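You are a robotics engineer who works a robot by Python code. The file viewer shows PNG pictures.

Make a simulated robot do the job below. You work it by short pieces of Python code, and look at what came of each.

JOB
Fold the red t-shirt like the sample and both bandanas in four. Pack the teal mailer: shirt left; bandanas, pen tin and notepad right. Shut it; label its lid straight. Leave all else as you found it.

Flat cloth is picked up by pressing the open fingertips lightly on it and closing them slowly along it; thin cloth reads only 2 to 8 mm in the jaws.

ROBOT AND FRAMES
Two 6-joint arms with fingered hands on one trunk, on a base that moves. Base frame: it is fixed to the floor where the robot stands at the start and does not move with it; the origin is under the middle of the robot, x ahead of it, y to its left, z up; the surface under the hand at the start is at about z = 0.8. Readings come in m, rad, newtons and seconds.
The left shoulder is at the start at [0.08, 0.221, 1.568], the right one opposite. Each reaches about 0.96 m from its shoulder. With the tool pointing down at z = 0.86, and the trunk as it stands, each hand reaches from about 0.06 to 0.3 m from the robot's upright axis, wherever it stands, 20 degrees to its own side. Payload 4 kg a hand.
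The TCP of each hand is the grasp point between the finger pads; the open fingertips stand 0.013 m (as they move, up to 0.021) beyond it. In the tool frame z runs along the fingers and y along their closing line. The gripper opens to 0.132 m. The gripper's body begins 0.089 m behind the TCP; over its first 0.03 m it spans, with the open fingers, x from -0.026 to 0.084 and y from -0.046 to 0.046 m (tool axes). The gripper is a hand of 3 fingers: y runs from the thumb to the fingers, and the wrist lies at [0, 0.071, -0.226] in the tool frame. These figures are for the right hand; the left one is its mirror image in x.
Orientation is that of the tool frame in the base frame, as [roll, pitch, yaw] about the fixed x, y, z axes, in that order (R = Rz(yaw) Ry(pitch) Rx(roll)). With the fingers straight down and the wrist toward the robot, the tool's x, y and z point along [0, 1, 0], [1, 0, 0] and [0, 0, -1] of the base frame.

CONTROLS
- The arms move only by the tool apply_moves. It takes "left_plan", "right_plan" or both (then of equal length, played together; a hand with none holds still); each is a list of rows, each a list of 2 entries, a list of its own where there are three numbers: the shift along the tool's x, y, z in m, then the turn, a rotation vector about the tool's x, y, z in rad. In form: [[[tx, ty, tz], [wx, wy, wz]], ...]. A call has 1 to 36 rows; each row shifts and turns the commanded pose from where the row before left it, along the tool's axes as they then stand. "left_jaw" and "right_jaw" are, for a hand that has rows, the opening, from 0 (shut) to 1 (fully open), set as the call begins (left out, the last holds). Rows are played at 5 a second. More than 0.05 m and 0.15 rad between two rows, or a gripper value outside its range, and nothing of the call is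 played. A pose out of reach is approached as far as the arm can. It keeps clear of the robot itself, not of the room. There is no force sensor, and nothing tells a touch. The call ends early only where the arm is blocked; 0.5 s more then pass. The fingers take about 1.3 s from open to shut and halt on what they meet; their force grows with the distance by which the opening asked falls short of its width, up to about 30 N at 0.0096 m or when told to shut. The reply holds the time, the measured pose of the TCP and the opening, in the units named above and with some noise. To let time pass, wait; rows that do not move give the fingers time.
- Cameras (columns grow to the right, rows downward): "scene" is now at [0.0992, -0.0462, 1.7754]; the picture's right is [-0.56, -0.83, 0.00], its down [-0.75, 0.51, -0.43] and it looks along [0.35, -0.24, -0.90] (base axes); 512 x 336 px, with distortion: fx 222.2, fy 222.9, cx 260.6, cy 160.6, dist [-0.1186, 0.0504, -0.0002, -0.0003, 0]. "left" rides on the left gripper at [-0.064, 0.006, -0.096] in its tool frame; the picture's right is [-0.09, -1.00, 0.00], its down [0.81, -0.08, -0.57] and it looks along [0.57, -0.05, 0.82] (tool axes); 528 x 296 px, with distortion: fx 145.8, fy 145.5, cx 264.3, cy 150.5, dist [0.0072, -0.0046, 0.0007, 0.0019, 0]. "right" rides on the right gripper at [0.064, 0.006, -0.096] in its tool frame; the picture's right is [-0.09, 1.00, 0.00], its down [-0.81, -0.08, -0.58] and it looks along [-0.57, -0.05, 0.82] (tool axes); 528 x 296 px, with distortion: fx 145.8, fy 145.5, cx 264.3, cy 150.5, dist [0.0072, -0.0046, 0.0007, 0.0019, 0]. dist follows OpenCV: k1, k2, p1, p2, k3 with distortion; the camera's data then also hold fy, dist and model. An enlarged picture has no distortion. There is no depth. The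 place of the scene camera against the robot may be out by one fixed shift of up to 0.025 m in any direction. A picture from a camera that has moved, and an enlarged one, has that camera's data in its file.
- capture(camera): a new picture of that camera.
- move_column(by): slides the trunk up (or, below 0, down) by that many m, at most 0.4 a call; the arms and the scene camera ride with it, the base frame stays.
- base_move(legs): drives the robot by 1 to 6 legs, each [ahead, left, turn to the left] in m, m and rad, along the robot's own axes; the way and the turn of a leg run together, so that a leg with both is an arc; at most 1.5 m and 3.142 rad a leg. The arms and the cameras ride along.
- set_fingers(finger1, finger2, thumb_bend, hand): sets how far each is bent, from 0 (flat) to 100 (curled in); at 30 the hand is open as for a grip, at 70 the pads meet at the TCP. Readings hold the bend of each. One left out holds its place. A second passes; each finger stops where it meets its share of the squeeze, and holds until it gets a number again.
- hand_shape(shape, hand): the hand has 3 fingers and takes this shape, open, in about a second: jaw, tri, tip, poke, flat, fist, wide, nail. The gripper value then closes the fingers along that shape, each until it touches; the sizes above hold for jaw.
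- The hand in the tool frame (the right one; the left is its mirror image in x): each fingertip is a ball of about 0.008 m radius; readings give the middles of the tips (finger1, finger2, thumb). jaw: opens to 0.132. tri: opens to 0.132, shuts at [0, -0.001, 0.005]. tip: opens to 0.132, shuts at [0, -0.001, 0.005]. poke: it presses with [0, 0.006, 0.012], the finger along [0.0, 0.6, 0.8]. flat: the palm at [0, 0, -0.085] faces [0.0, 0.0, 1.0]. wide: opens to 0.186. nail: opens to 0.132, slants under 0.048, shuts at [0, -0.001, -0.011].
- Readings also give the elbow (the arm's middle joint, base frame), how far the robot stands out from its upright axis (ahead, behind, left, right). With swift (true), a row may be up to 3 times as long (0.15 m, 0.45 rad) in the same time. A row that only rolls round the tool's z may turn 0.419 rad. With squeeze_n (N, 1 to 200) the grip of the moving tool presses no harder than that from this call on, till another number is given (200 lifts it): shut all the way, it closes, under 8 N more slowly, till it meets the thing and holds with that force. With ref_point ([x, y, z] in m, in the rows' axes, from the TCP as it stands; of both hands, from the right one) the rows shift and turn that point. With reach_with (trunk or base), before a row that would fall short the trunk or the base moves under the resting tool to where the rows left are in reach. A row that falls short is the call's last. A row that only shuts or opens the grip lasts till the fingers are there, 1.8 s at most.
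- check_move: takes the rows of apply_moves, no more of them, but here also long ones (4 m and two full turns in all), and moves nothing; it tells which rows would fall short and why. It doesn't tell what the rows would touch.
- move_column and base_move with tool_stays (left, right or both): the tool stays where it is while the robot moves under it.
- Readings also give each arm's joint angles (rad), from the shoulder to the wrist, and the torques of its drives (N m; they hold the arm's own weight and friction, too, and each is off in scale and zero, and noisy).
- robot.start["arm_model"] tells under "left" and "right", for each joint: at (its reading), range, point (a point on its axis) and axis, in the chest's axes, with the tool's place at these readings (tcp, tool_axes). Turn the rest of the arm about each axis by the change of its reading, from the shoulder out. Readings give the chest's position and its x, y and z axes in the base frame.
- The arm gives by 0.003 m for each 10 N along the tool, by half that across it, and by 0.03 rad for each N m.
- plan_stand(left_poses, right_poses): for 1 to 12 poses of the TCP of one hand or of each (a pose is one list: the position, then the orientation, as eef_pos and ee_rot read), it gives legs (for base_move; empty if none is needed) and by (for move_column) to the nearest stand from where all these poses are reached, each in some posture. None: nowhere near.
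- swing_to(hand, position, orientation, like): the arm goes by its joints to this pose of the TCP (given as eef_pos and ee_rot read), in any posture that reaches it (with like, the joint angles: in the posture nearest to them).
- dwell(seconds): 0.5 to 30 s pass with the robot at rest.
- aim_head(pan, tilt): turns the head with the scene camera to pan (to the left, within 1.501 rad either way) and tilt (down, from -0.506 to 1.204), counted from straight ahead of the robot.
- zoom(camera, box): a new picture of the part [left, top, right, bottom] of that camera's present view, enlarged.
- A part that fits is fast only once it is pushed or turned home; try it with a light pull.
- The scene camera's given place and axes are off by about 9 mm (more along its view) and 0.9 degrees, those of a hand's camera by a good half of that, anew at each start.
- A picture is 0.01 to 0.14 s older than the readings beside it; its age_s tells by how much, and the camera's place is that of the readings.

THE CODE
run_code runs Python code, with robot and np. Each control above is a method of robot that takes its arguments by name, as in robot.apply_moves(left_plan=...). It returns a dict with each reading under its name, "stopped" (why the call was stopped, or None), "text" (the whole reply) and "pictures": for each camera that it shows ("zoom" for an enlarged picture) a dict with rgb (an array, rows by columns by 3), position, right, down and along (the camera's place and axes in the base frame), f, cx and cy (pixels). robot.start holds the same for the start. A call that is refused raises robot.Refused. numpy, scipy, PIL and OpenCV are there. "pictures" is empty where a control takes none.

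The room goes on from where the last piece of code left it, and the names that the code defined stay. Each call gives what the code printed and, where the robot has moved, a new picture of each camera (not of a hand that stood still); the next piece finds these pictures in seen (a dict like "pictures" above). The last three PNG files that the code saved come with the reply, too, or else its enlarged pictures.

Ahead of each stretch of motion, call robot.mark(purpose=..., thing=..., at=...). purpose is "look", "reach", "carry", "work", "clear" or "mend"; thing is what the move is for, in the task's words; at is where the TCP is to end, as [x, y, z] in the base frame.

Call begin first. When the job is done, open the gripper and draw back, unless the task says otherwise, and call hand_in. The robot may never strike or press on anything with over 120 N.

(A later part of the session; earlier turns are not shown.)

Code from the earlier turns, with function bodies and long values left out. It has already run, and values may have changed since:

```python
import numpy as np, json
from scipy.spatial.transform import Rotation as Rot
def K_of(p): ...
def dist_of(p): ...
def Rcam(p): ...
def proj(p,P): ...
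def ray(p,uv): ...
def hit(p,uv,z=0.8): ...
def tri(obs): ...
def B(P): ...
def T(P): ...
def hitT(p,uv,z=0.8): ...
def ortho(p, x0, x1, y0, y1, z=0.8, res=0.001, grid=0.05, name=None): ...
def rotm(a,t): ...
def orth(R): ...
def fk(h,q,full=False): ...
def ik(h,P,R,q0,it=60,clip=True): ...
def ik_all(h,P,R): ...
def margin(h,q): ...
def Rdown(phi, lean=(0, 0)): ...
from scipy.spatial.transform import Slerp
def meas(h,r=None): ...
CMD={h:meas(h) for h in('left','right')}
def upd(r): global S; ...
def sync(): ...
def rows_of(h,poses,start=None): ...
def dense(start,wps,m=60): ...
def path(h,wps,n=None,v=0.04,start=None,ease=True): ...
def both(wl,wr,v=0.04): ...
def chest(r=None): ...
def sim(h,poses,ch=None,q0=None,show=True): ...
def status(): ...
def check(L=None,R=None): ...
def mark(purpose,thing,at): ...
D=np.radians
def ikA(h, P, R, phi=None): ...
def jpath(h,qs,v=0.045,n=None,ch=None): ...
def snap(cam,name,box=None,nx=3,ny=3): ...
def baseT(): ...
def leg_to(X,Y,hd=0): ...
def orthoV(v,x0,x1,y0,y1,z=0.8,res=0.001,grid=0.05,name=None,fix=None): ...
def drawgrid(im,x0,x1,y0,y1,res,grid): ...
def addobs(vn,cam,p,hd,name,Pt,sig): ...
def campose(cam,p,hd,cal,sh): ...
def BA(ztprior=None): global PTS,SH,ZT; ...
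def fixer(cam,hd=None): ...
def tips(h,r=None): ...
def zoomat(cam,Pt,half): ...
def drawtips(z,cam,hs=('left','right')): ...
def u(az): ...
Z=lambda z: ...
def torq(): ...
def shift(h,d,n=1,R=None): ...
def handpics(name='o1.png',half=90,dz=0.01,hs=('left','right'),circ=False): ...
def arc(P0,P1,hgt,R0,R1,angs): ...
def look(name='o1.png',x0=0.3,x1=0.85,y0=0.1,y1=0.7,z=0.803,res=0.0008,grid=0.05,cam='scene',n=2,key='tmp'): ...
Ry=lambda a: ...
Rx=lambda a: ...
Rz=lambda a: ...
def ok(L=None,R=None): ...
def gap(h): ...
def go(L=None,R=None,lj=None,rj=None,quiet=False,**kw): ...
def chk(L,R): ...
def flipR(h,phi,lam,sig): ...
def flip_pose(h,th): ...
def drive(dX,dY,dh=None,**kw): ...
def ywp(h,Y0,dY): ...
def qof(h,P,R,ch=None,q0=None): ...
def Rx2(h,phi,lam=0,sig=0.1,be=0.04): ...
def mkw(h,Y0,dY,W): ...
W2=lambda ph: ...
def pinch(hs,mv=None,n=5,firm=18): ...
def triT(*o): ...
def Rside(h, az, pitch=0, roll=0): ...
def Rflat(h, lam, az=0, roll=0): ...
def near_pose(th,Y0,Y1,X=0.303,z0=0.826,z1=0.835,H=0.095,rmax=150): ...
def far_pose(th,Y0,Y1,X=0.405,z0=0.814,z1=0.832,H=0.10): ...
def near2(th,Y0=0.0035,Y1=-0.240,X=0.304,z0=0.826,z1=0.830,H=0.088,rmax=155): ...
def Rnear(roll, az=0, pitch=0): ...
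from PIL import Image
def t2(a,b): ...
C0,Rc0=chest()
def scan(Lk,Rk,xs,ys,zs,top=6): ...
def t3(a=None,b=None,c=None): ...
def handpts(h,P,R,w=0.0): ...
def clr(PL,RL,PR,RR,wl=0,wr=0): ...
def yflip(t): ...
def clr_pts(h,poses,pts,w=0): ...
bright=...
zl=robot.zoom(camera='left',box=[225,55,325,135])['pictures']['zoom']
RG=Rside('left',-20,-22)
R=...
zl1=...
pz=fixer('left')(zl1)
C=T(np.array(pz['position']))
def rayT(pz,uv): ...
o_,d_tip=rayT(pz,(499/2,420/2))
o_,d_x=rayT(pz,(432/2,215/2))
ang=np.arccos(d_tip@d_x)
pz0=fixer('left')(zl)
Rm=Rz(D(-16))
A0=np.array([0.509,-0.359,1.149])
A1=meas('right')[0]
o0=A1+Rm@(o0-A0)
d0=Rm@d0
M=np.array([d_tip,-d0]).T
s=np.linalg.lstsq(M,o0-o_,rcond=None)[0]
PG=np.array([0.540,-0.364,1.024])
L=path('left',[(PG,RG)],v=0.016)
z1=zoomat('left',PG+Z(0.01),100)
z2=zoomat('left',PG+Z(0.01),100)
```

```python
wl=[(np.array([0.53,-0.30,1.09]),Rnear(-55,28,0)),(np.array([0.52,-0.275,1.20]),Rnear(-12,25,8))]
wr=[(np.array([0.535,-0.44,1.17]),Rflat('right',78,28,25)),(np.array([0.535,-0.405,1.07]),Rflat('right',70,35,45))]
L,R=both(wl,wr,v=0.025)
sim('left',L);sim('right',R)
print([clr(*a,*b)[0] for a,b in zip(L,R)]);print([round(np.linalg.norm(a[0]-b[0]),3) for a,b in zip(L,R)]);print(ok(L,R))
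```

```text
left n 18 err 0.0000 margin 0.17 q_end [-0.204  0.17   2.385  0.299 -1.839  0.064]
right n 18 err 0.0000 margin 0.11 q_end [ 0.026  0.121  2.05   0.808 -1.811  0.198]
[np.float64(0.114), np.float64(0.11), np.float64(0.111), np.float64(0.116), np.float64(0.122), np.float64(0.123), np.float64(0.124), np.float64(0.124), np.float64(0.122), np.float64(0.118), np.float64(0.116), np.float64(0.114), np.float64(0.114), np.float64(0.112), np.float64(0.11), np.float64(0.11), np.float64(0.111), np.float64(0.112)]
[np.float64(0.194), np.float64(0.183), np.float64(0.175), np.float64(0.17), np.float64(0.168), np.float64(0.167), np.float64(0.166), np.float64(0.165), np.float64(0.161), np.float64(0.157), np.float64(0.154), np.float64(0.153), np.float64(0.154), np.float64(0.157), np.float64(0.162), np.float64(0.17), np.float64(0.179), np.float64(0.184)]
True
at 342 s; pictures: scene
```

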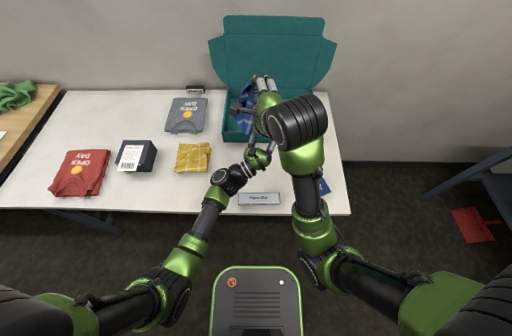

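```python
mark('work','blue bandana, hang from one corner',[0.52,-0.275,1.20])
go(L,R,quiet=True)
PRr,RR=CMD['right']
mark('reach','blue bandana, neighbouring corner',[0.44,-0.42,0.96])
go(None,shift('right',[0,0,0],2),rj=0.04/0.132,quiet=True)
R=path('right',[(PRr-0.05*RR[:,2]-Z(0.035),Rflat('right',72,38,60)),(np.array([0.44,-0.42,0.965]),Rside('right',45,0))],v=0.03)
sim('right',R)
if ok(None,R):
    go(None,R);upd(robot.dwell(seconds=2.0));print(gap('left'))
    zr=zoomat('right',np.array([0.52,-0.28,0.99]),170);bright(zr,'o1.png',1.3)
    zs=zoomat('scene',np.array([0.52,-0.28,1.0]),60);bright(zs,'o2.png',1.2)
```

```text
right n 10 err 0.0000 margin 0.19 q_end [ 0.254 -0.144  1.656  1.562 -1.736 -0.059]
left P [0.5224, -0.275, 1.2016] dP(mm) [ 2.4 -0.   1.6] dR [-0.002  0.002  0.004] w 0.0 q [-0.201  0.171  2.396  0.304 -1.848  0.068]
right P [0.4385, -0.4176, 0.9629] dP(mm) [-1.5  2.4 -2.1] dR [-0.003  0.005 -0.001] w 0.0405 q [ 0.248 -0.157  1.672  1.559 -1.73  -0.058]
t 351.3 stopped None chest [-0.059 -0.329  1.399]
[6.3 5.7]
at 354 s; pictures: scene, right, left, o1.png, o2.png
```

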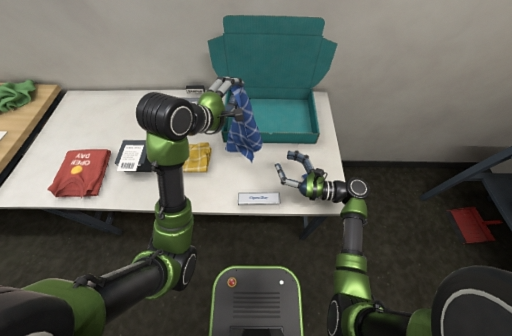

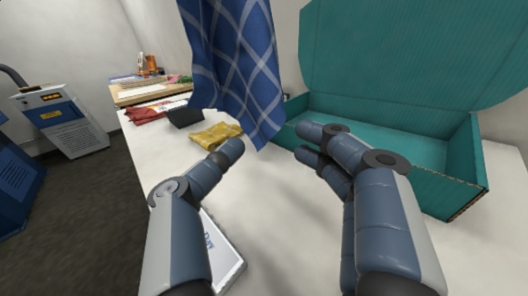

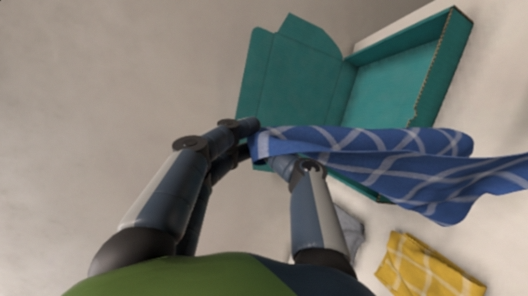

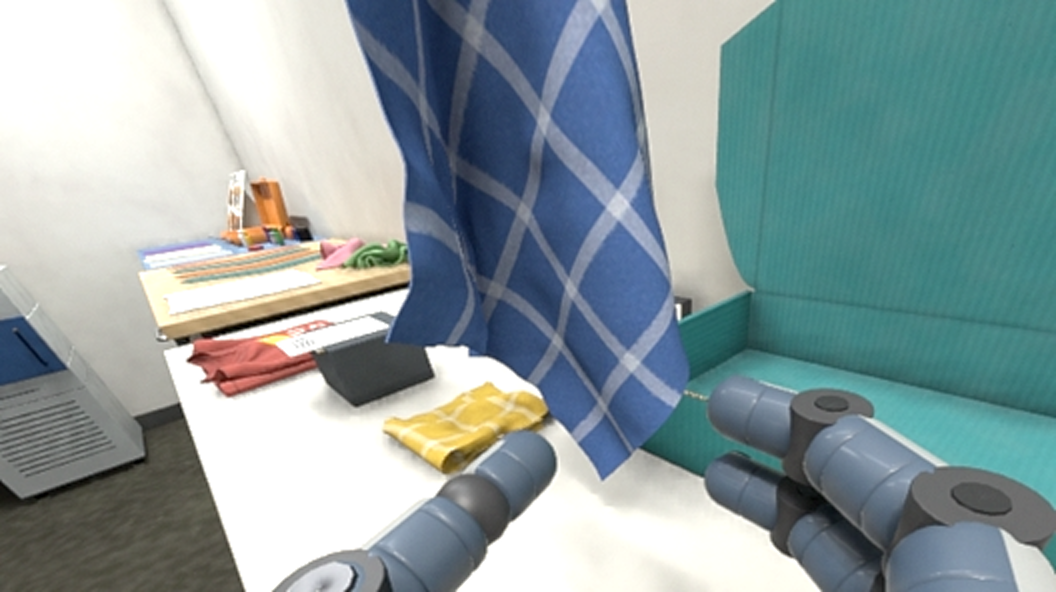

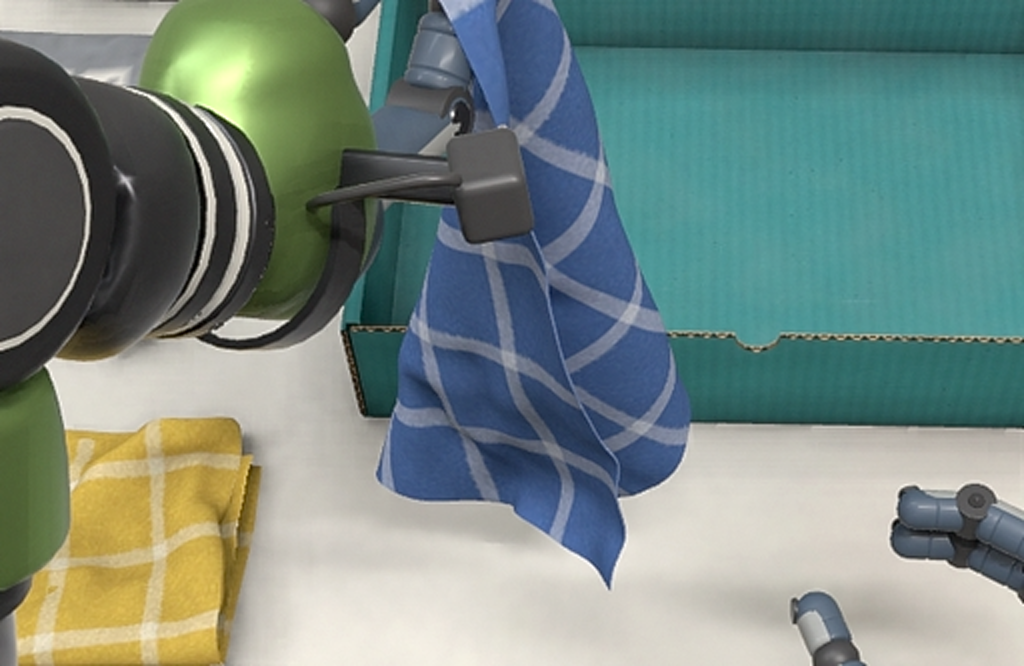

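```python
zl=None
K=t3((610,587),(388,341));t3((556,537),(455,343));t3((618,480),(408,215));t3((565,457),(468,265));t3((382,485),(490,352))
zr_=zoomat('right',K+Z(0.03),80);zs_=zoomat('scene',K+Z(0.03),30)
print(proj(fixer('right')(zr_),B(K))*2,proj(fixer('scene')(zs_),B(K))*2)
bright(zr_,'o1.png',1.3);bright(zs_,'o2.png',1.2)
```

```text
[ 0.423 -0.318  0.983] [array([ 0.1, -0.7]), array([-0.5,  0.5])]
[ 0.455 -0.296  0.967] [array([ 0.4, -1.7]), array([-1.1,  1.1])]
[ 0.444 -0.321  1.02 ] [array([-0.6,  1.9]), array([ 1.6, -1.5])]
[ 0.47  -0.3    0.997] [array([-0.2,  0.5]), array([ 0.4, -0.3])]
[ 0.506 -0.22   0.928] [array([ 1.2, -4.6]), array([-2.2,  2.1])]
[[615.321 505.031]] [[532.054 420.511]]
at 355 s; pictures: o1.png, o2.png
```

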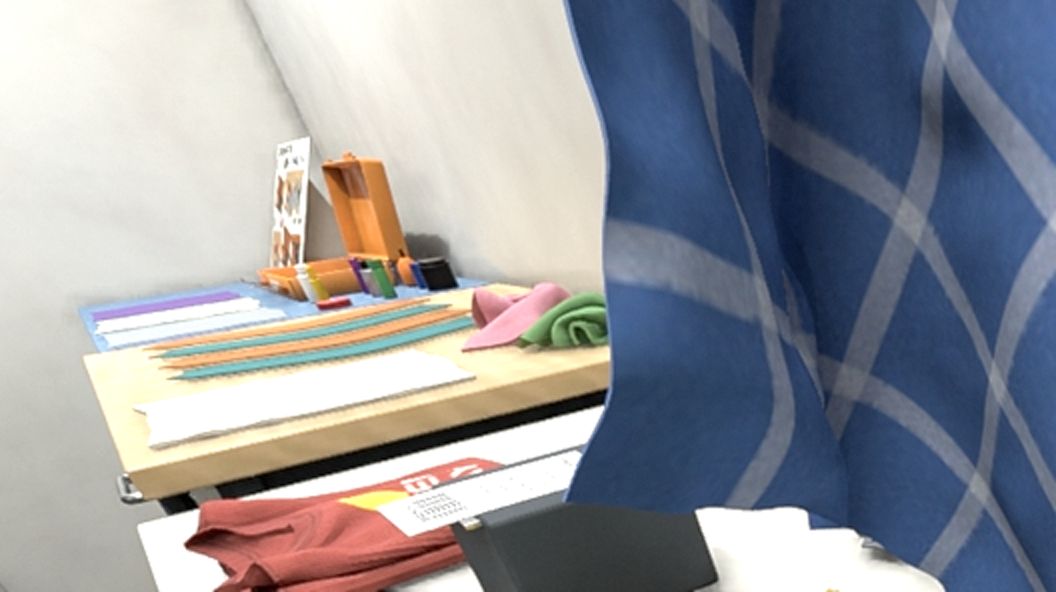

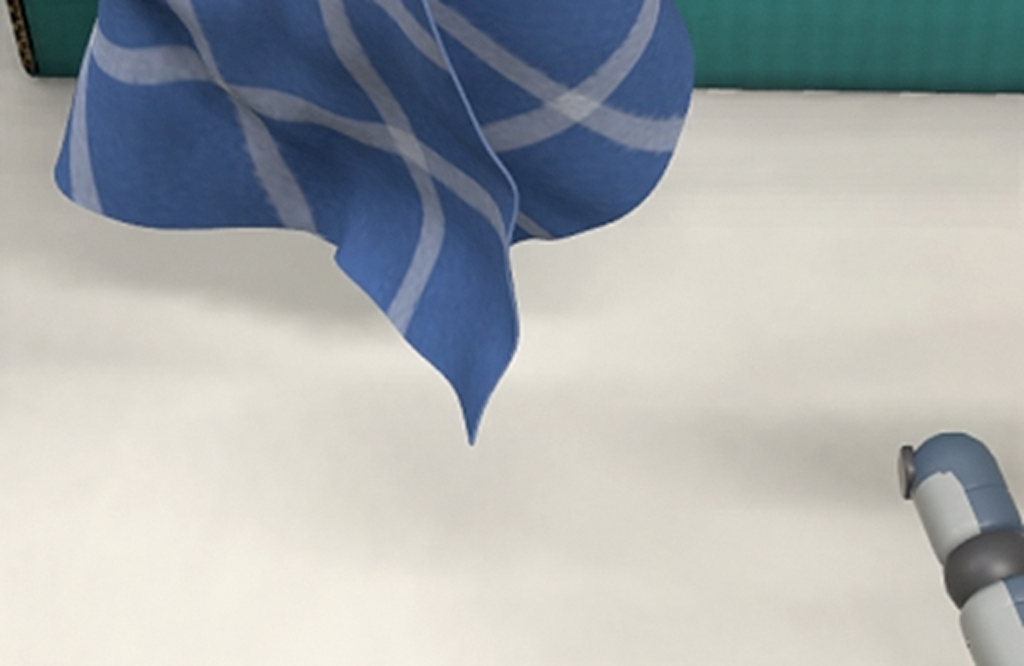

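```python
RG=Rside('right',26,0);PG=np.array([0.436,-0.304,0.989])
mark('reach','blue bandana, neighbouring corner',PG)
R=path('right',[(np.array([0.39,-0.37,0.98]),Rside('right',33,0)),(PG-0.05*RG[:,2],RG)],v=0.02)
sim('right',R);print(min(clr(*CMD['left'],*b,0,0.04)[0] for b in R))
if ok(None,R):
    go(None,R);upd(robot.dwell(seconds=1.5))
    zr=zoomat('right',PG,90);zs=zoomat('scene',PG+Z(0.01),30)
    bright(zr,'o1.png',1.3);bright(zs,'o2.png',1.2)
```

```text
right n 8 err 0.0000 margin 0.30 q_end [-0.286 -0.449  1.967  1.617 -0.866 -0.068]
0.179
left P [0.5225, -0.275, 1.2015] dP(mm) [2.5 0.  1.5] dR [-0.002  0.002  0.004] w 0.0 q [-0.199  0.171  2.395  0.304 -1.848  0.068]
right P [0.3895, -0.3234, 0.9884] dP(mm) [-1.6  2.5 -0.6] dR [-0.005  0.005  0.005] w 0.0405 q [-0.307 -0.459  1.977  1.609 -0.848 -0.063]
t 356.6 stopped None chest [-0.059 -0.329  1.399]
at 358 s; pictures: scene, right, o1.png, o2.png
```

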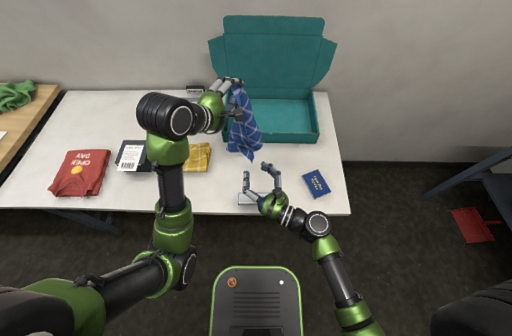

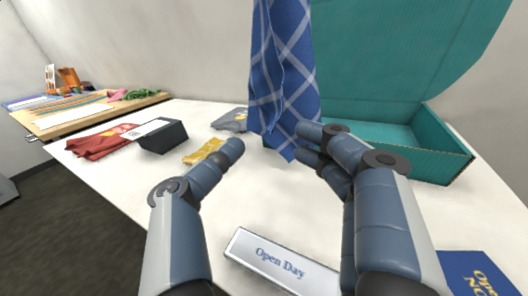

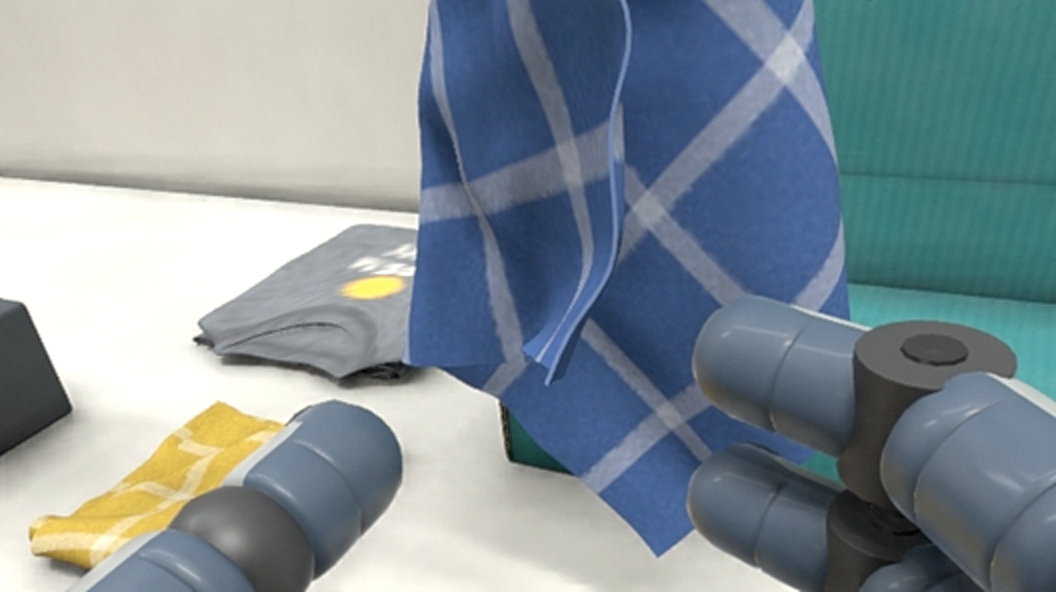

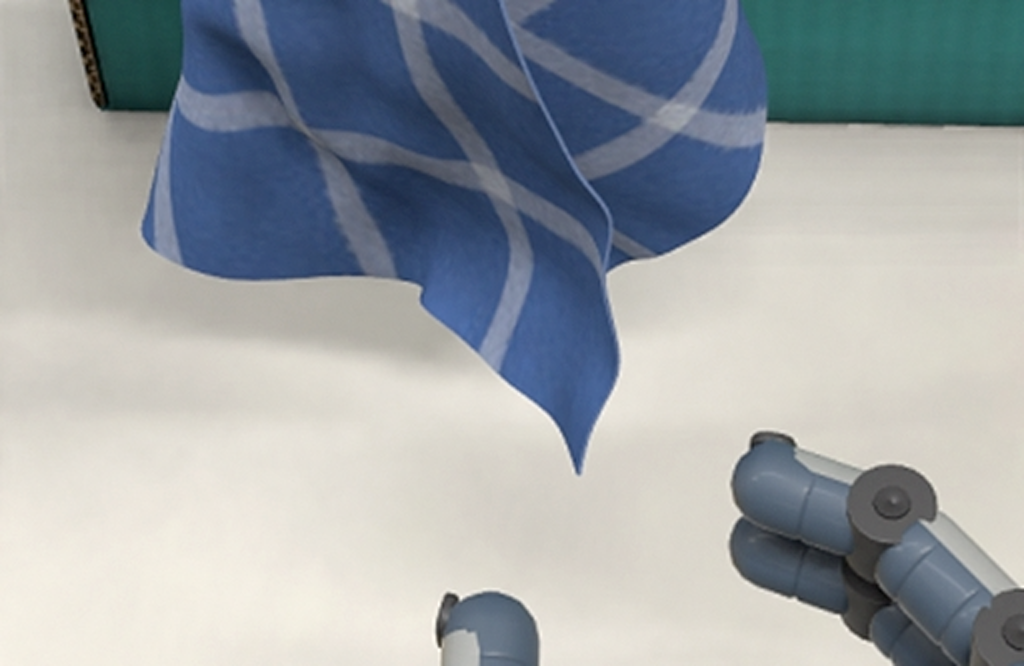

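```python
K=t3((579,473),(549,384));k2=t3((490,365),(540,358));k3=t3((603,265),(613,140))
dg=(k2-K)/np.linalg.norm(k2-K)+(k3-K)/np.linalg.norm(k3-K);dg/=np.linalg.norm(dg);print(dg)
PG=K+0.022*dg-0.003*RG[:,2];print(PG)
assert np.linalg.norm(PG-np.array([0.436,-0.304,0.989]))<0.025
off=CMD['right'][0]-meas('right')[0]
go(None,path('right',[(PG+off,RG)],v=0.016),quiet=True)
z1=zoomat('right',PG,90)
pinch(['right'],n=5,firm=25)
z2=zoomat('right',PG,90)
bright(z1,'o1.png',1.3);bright(z2,'o2.png',1.3)
```

```text
[ 0.418 -0.314  0.983] [array([ 0.8, -0.7]), array([-1.1,  0.5])]
[ 0.45  -0.296  0.969] [array([ 1.4, -1.1]), array([-1.5,  0.7])]
[ 0.442 -0.318  1.016] [array([-1.3,  0.7]), array([ 1.7, -0.6])]
[0.928 0.241 0.284]
[ 0.436 -0.31   0.99 ]
slow [array([12. , 11.3])]
firm [array([9.3, 8.1])]
at 364 s; pictures: scene, right, o1.png, o2.png
```

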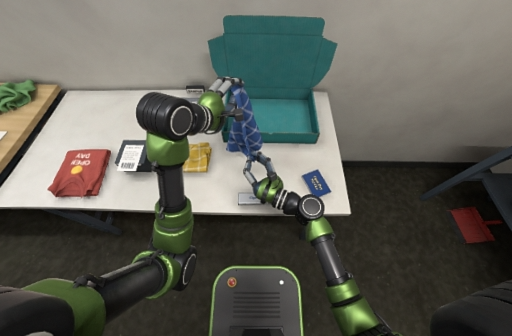

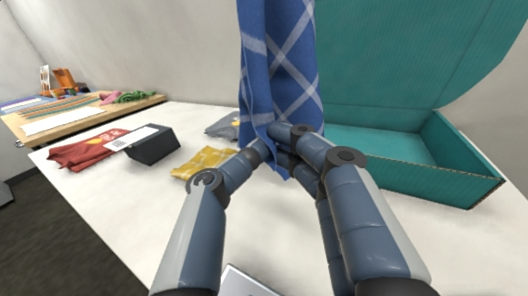

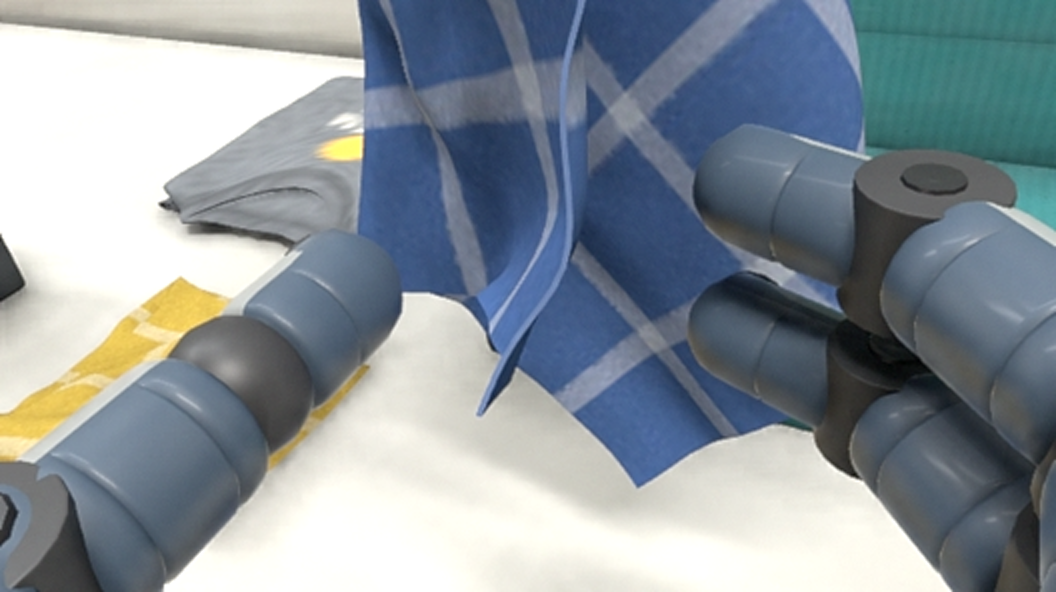

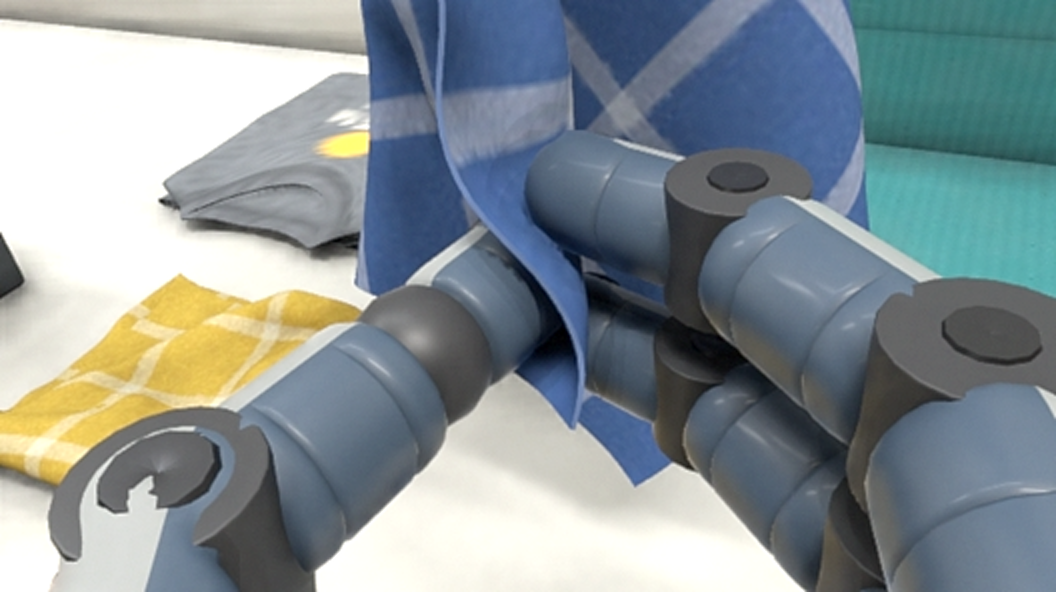

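```python
PL0,RL0=CMD['left'];PR0,RR0=CMD['right']
PL1=np.array([0.46,-0.21,1.11]);PR1=np.array([0.46,-0.448,1.11])
RL1=Rflat('left',72,14,12);RR1=Rflat('right',72,22,12)
r0=PR0-PL0;r1=PR1-PL1;ax=np.cross(r0,r1);an=np.arctan2(np.linalg.norm(ax),r0@r1);ax/=np.linalg.norm(ax)
sL=Slerp([0,1],Rot.from_matrix([RL0,RL1]));sR=Slerp([0,1],Rot.from_matrix([RR0,RR1]))
def ease(n):
    w=np.minimum(1,np.minimum(np.arange(1,n+1),np.arange(n,0,-1))/2.5);return np.clip(np.cumsum(w)/w.sum(),0,1)
L=[];R=[]
for t in ease(17):
    pl=PL0+(PL1-PL0)*t;ln=np.linalg.norm(r0)*(1-t)+np.linalg.norm(r1)*t-0.012*np.sin(np.pi*t)
    L.append((pl,sL(t).as_matrix()));R.append((pl+rotm(ax,an*t)@r0/np.linalg.norm(r0)*ln,sR(t).as_matrix()))
sim('left',L);sim('right',R);print(min(clr(*a,*b)[0] for a,b in zip(L,R)))
mark('work','blue bandana, spread',PR1)
if ok(L,R):
    go(L,R);upd(robot.dwell(seconds=1.0));print(gap('left'),gap('right'))
    zs=zoomat('scene',np.array([0.47,-0.33,1.0]),70);bright(zs,'o1.png',1.2)
```

```text
left n 17 err 0.0000 margin 0.08 q_end [-0.165 -0.097  2.485  0.182 -1.827  0.139]
right n 17 err 0.0000 margin 0.10 q_end [-0.05  -0.08   2.466  0.322 -1.867 -0.034]
0.132
left P [0.461, -0.2098, 1.1117] dP(mm) [1.  0.2 1.7] dR [-0.    -0.     0.005] w 0.0 q [-0.162 -0.101  2.498  0.182 -1.833  0.141]
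right P [0.4601, -0.4453, 1.1089] dP(mm) [ 0.1  2.7 -1.1] dR [-0.002 -0.     0.003] w 0.0003 q [-0.066 -0.089  2.477  0.311 -1.864 -0.028]
t 367.8 stopped None chest [-0.059 -0.329  1.399]
[6.3 5. ] [6.  6.6]
at 369 s; pictures: scene, right, left, o1.png
```

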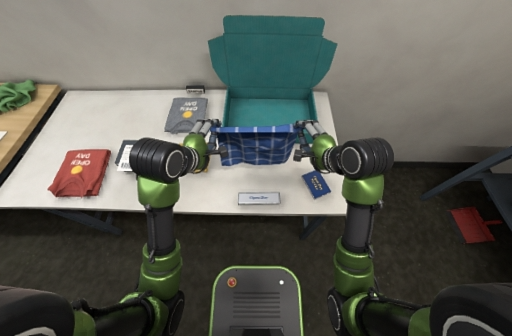

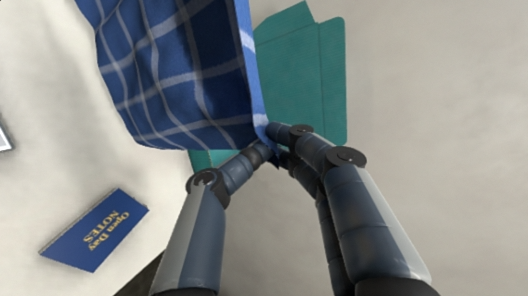

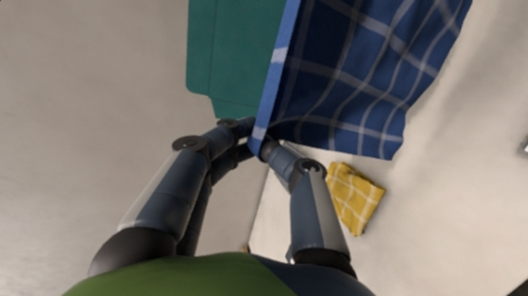

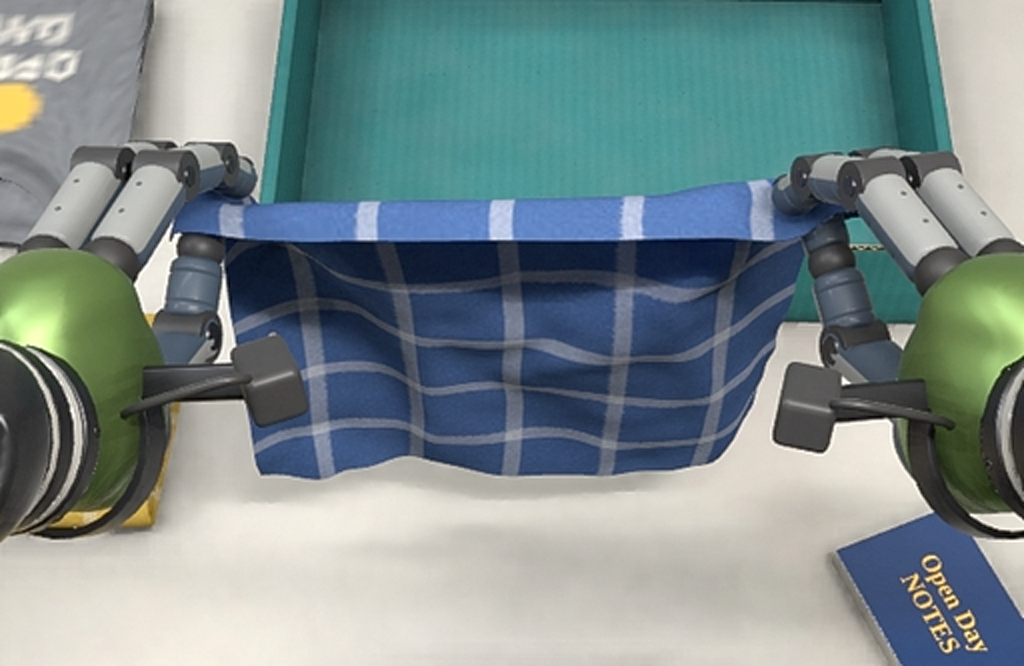

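```python
cl=robot.capture(camera='left')['pictures']['left'];cr=robot.capture(camera='right')['pictures']['right']
zl=robot.zoom(camera='left',box=[330,100,440,180])['pictures']['zoom'];zr=robot.zoom(camera='right',box=[90,100,200,170])['pictures']['zoom'];zs=zoomat('scene',np.array([0.47,-0.33,1.0]),70)
Image.fromarray(np.hstack([zl['rgb'],zr['rgb']])).save('o1.png');bright(zs,'o2.png',1.2)
triT(('scene',zs,(129,236.5)),('left',cl,(392,159)));triT(('scene',zs,(358,231)),('right',cr,(135,143)))
print(tips('left'),tips('right'))
look('o3.png',0.27,0.50,-0.30,0.10,z=0.799,res=0.0005)
```

```text
[ 0.458 -0.205  0.902] [array([ 0.8, -0. ]), array([-0.3,  0.5])]
[ 0.483 -0.433  0.875] [array([-1.1, -1. ]), array([-0.5,  0.8])]
[[ 0.467 -0.223  1.116]
 [ 0.469 -0.2    1.111]
 [ 0.464 -0.211  1.109]] [[ 0.463 -0.432  1.114]
 [ 0.471 -0.455  1.109]
 [ 0.463 -0.444  1.106]]
at 375 s; pictures: o1.png, o2.png, o3.png
```

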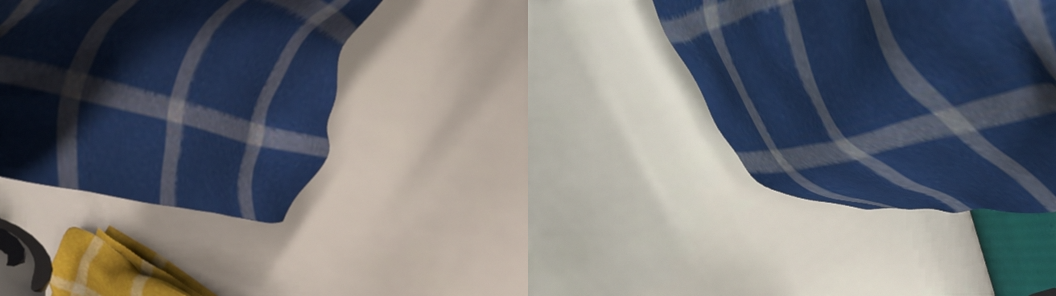

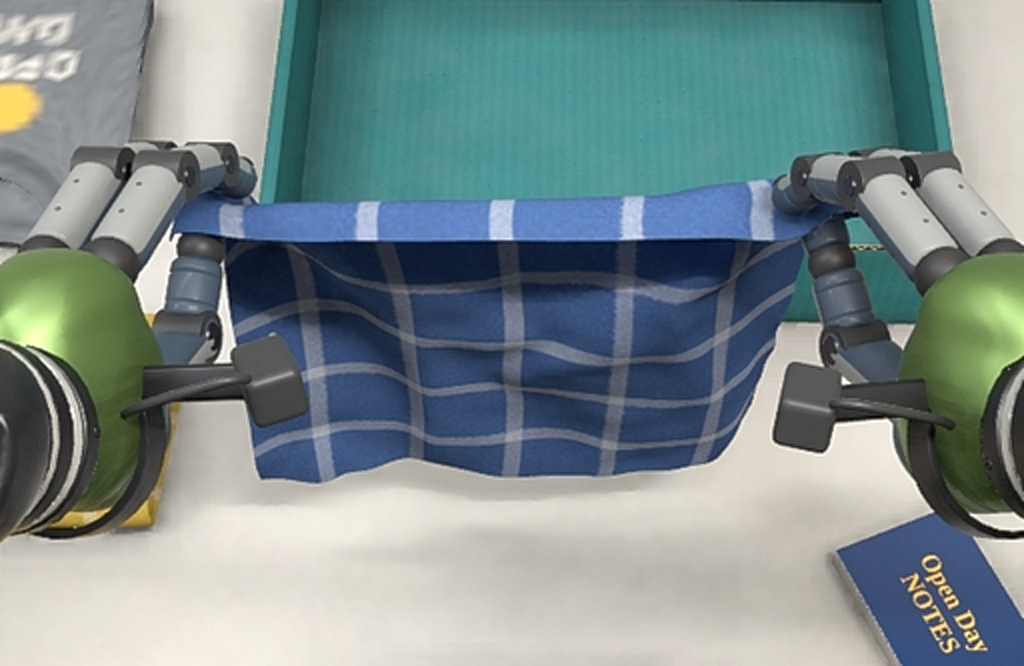

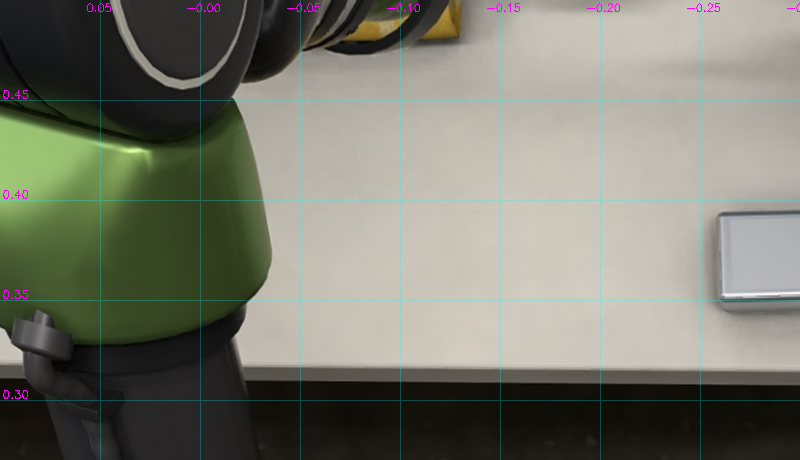

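```python
for bxz in((-0.16,1.4),(-0.20,1.4)):
    ch=(np.array([bxz[0],-0.115,bxz[1]]),Rc0)
    for P,lam in(([0.30,1.10],72),([0.27,1.02],70),([0.41,0.92],62),([0.305,0.815],62)):
        print(bxz,P,qof('left',[P[0],0.003,P[1]],Rflat('left',lam,14,12),ch).round(2),qof('right',[P[0],-0.231,P[1]],Rflat('right',lam,22,12),ch).round(2))
```

```text
(-0.16, 1.4) [0.3, 1.1] [-0.22 -0.29  2.61  0.15 -1.76  0.16] [-0.08 -0.27  2.6   0.3  -1.8  -0.03]
(-0.16, 1.4) [0.27, 1.02] [-0.25 -0.5   2.5   0.13 -1.47  0.15] [-0.1  -0.48  2.49  0.27 -1.53 -0.1 ]
(-0.16, 1.4) [0.41, 0.92] [-0.15 -0.1   1.96  0.17 -1.49  0.06] [-0.08 -0.08  1.95  0.25 -1.53 -0.14]
(-0.16, 1.4) [0.305, 0.815] [-0.21 -0.38  1.9   0.16 -1.13  0.06] [-0.11 -0.36  1.89  0.25 -1.19 -0.19]
(-0.2, 1.4) [0.3, 1.1] [-0.18 -0.17  2.51  0.17 -1.78  0.14] [-0.07 -0.15  2.5   0.31 -1.82 -0.04]
(-0.2, 1.4) [0.27, 1.02] [-0.21 -0.37  2.42  0.15 -1.53  0.12] [-0.08 -0.35  2.41  0.28 -1.58 -0.1 ]
(-0.2, 1.4) [0.41, 0.92] [-0.13  0.01  1.85  0.18 -1.48  0.04] [-0.07  0.02  1.83  0.25 -1.52 -0.15]
(-0.2, 1.4) [0.305, 0.815] [-0.18 -0.28  1.82  0.17 -1.16  0.04] [-0.1  -0.26  1.8   0.26 -1.21 -0.2 ]
at 375 s; pictures: none, as the robot has not moved
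```

```python
mark('carry','blue bandana',[0.30,-0.231,1.015])
bx,by,_=baseT();drive(-0.20-bx,-0.115-by)
YL,YR=0.003,-0.231
def RLb(l):return Rflat('left',l,14,12)
def RRb(l):return Rflat('right',l,22,12)
def two(wps,v):
    return both([(np.array([x,YL,z]),RLb(l)) for x,z,l in wps],[(np.array([x,YR,z]),RRb(l)) for x,z,l in wps],v=v)
L,R=two([(0.285,1.075,72),(0.275,1.025,70),(0.30,1.015,69)],0.014)
if ok(L,R):
    go(L,R);upd(robot.dwell(seconds=0.8))
    zs=zoomat('scene',np.array([0.32,-0.115,0.87]),65);bright(zs,'o1.png',1.2)
    zl=zoomat('left',np.array([0.32,-0.04,0.80]),70);zr=zoomat('right',np.array([0.32,-0.19,0.80]),70)
    bright(zl,'o2.png',1.3);bright(zr,'o3.png',1.3)
```

```text
base [-0.2   -0.106  0.007] None
left P [0.3003, 0.0007, 1.0147] dP(mm) [ 0.3 -2.3 -0.3] dR [-0.003  0.003 -0.006] w 0.0 q [-0.202 -0.29   2.365  0.161 -1.567  0.12 ]
right P [0.302, -0.229, 1.0134] dP(mm) [ 2.   2.  -1.6] dR [-0.003 -0.002  0.004] w 0.0003 q [-0.07  -0.278  2.351  0.281 -1.609 -0.113]
t 380.9 stopped None chest [-0.197 -0.11   1.398]
at 383 s; pictures: scene, right, left, o1.png, o2.png, o3.png
```

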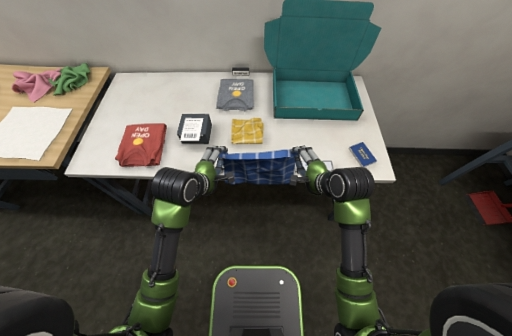

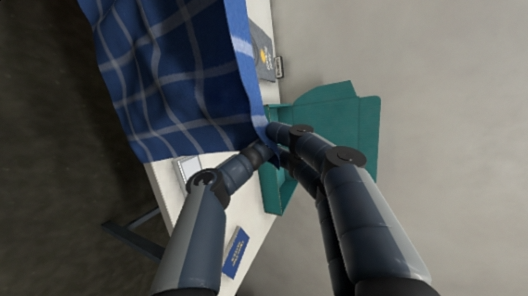

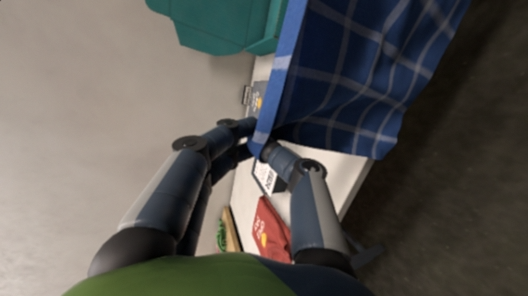

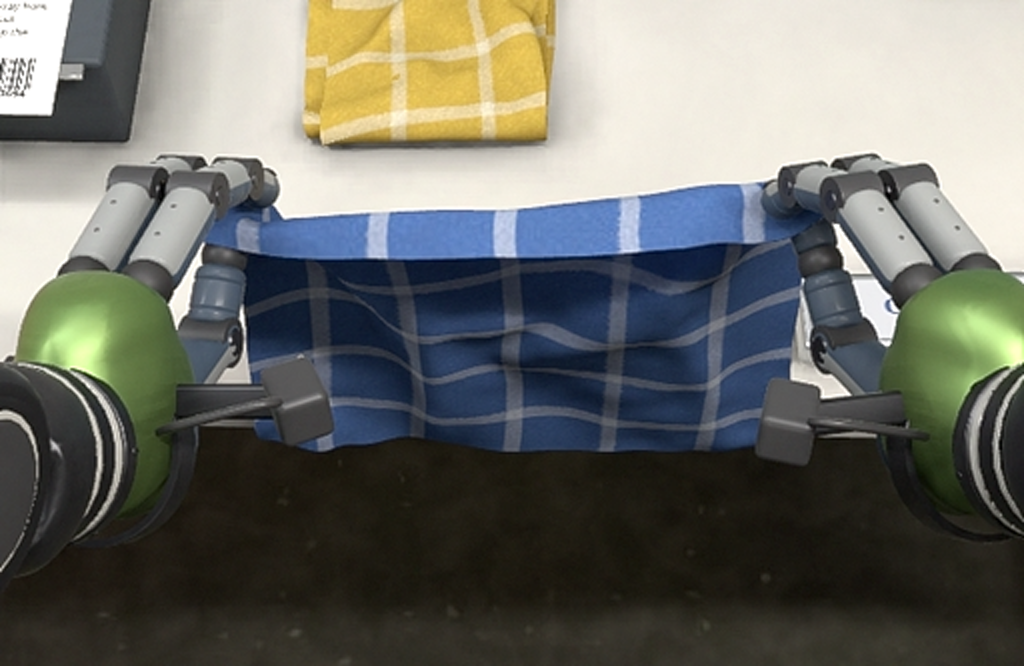

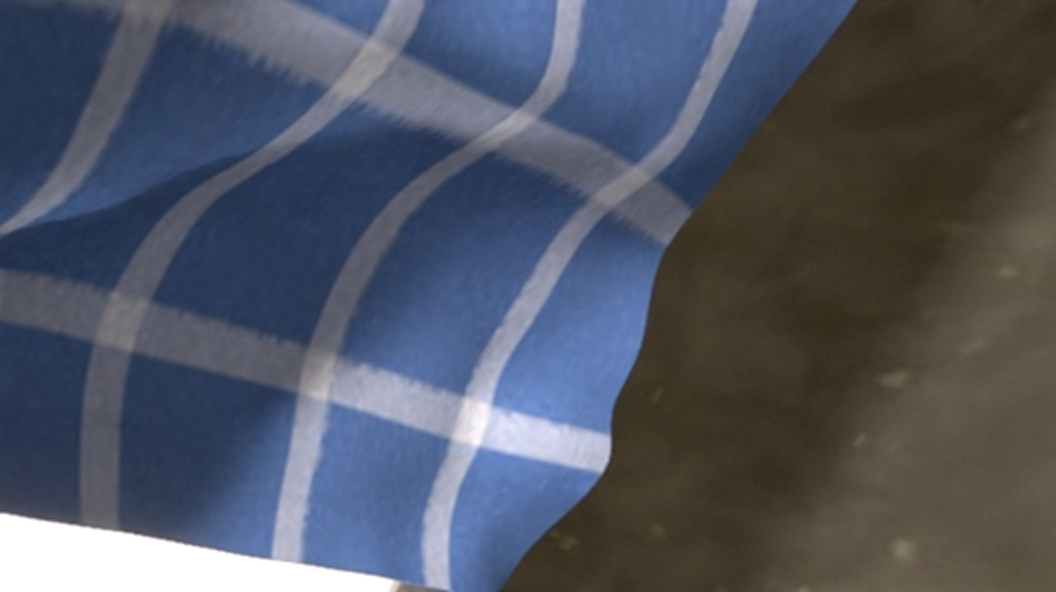

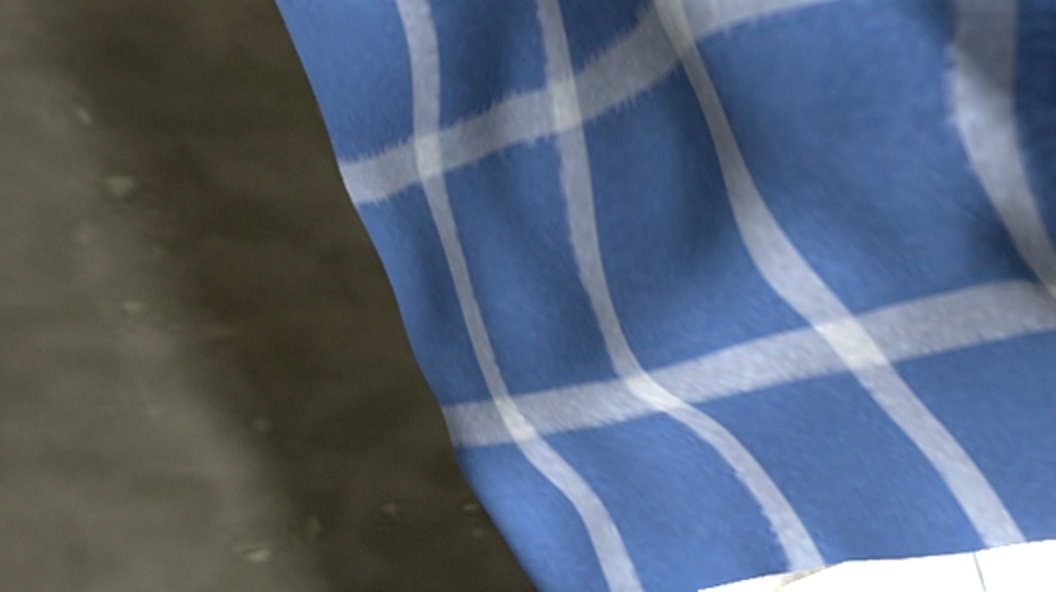

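```python
t3((325,450),None,(608,455));t3((322,412),None,(472,420));t3((415,437),None,(680,222));t3((418,412),None,(620,188))
t3((703,448),(450,428));t3((708,418),(510,412));t3((608,450),(350,183));t3((610,421),(428,155))
```

```text
[ 0.317 -0.013  0.746] [array([-0.4,  0.3]), array([-0.3, -1.1])]
[ 0.327 -0.014  0.778] [array([-0.2, -2.6]), array([7.5, 1.4])]
[ 0.32  -0.062  0.76 ] [array([ 0.2, -0.8]), array([2.3, 1. ])]
[ 0.321 -0.065  0.786] [array([ 0. , -0.4]), array([1.2, 0.3])]
[ 0.309 -0.212  0.773] [array([-0.5, -0.7]), array([-1.6,  1.7])]
[ 0.294 -0.208  0.837] [array([0.3, 0.5]), array([ 1.5, -1.1])]
[ 0.307 -0.163  0.773] [array([-0.4, -1.1]), array([-3.5,  1.3])]
[ 0.308 -0.162  0.806] [array([-0.1, -0.6]), array([-2. ,  0.4])]
at 383 s; pictures: none, as the robot has not moved
```

```python
mark('work','blue bandana, first fold',[0.405,-0.231,0.922])
L,R=two([(0.325,1.003,68),(0.405,0.922,62)],0.014)
if ok(L,R):
    go(L,R)
    look('o1.png',0.27,0.50,-0.30,0.08,z=0.801,res=0.0004)
    zl=zoomat('left',np.array([0.36,-0.02,0.80]),110);zr=zoomat('right',np.array([0.36,-0.21,0.80]),110)
    bright(zl,'o2.png',1.3);bright(zr,'o3.png',1.3)
```

```text
left P [0.4048, 0.0024, 0.9226] dP(mm) [-0.2 -0.6  0.6] dR [-0.     0.006 -0.002] w 0.0 q [-0.15  -0.017  1.899  0.175 -1.504  0.056]
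right P [0.4064, -0.228, 0.9214] dP(mm) [ 1.4  3.  -0.6] dR [-0.003  0.001  0.006] w 0.0003 q [-0.066 -0.003  1.876  0.246 -1.536 -0.152]
t 386.2 stopped None chest [-0.195 -0.109  1.399]
at 389 s; pictures: scene, right, left, o1.png, o2.png, o3.png
```

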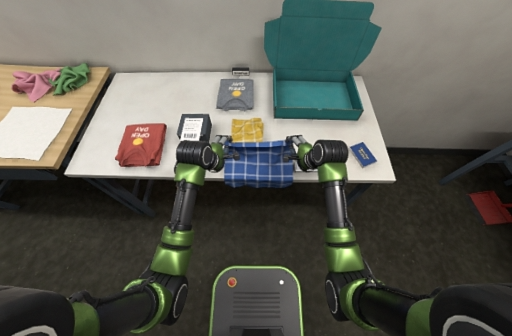

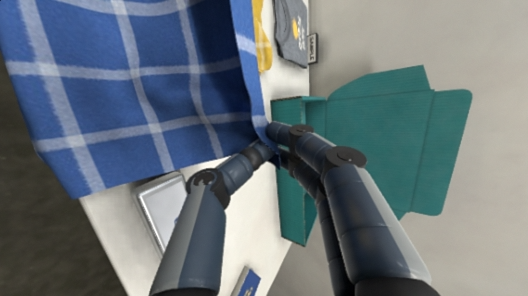

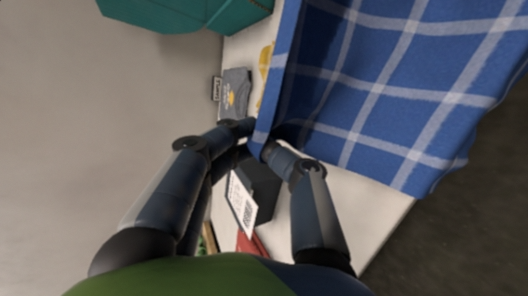

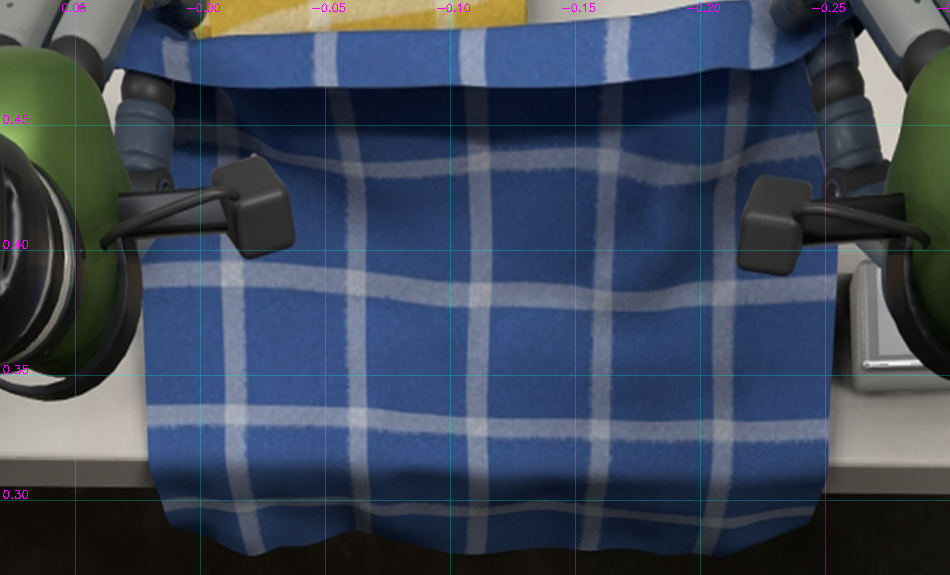

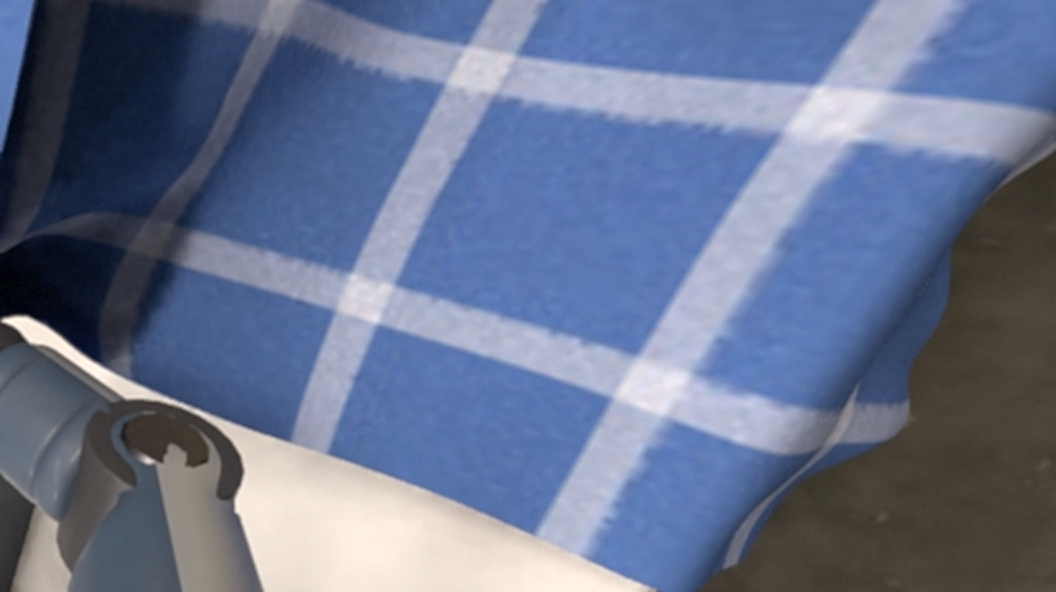

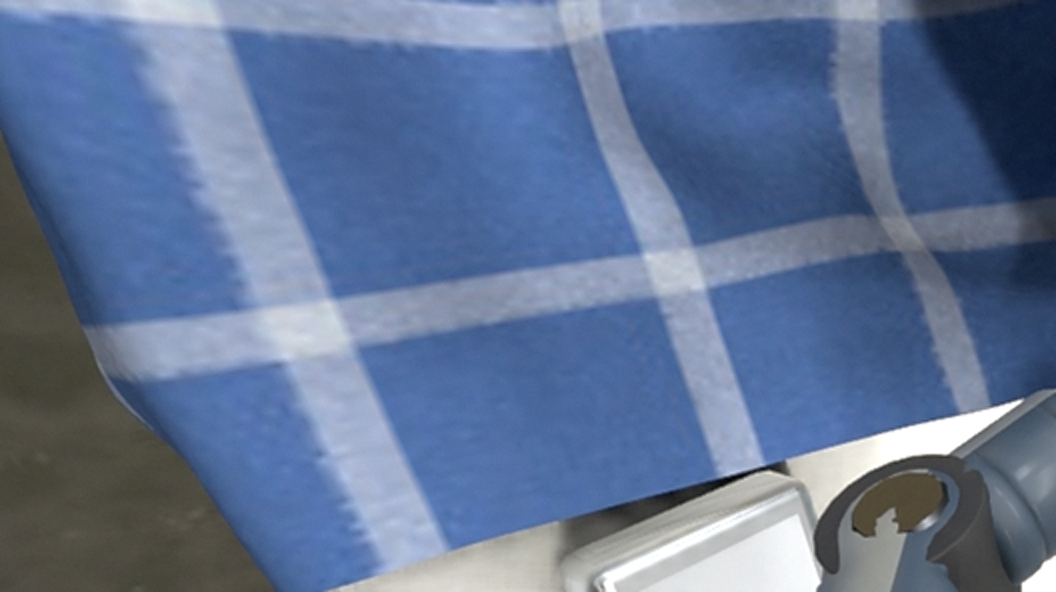

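```python
L,R=two([(0.458,0.92,62)],0.01)
go(L,R,quiet=True)
look('o1.png',0.27,0.52,-0.30,0.08,z=0.801,res=0.0004)
zl=zoomat('left',np.array([0.37,-0.02,0.80]),130);zr=zoomat('right',np.array([0.37,-0.21,0.80]),130)
bright(zl,'o2.png',1.3);bright(zr,'o3.png',1.3)
```

```text
at 397 s; pictures: scene, right, left, o1.png, o2.png, o3.png
```

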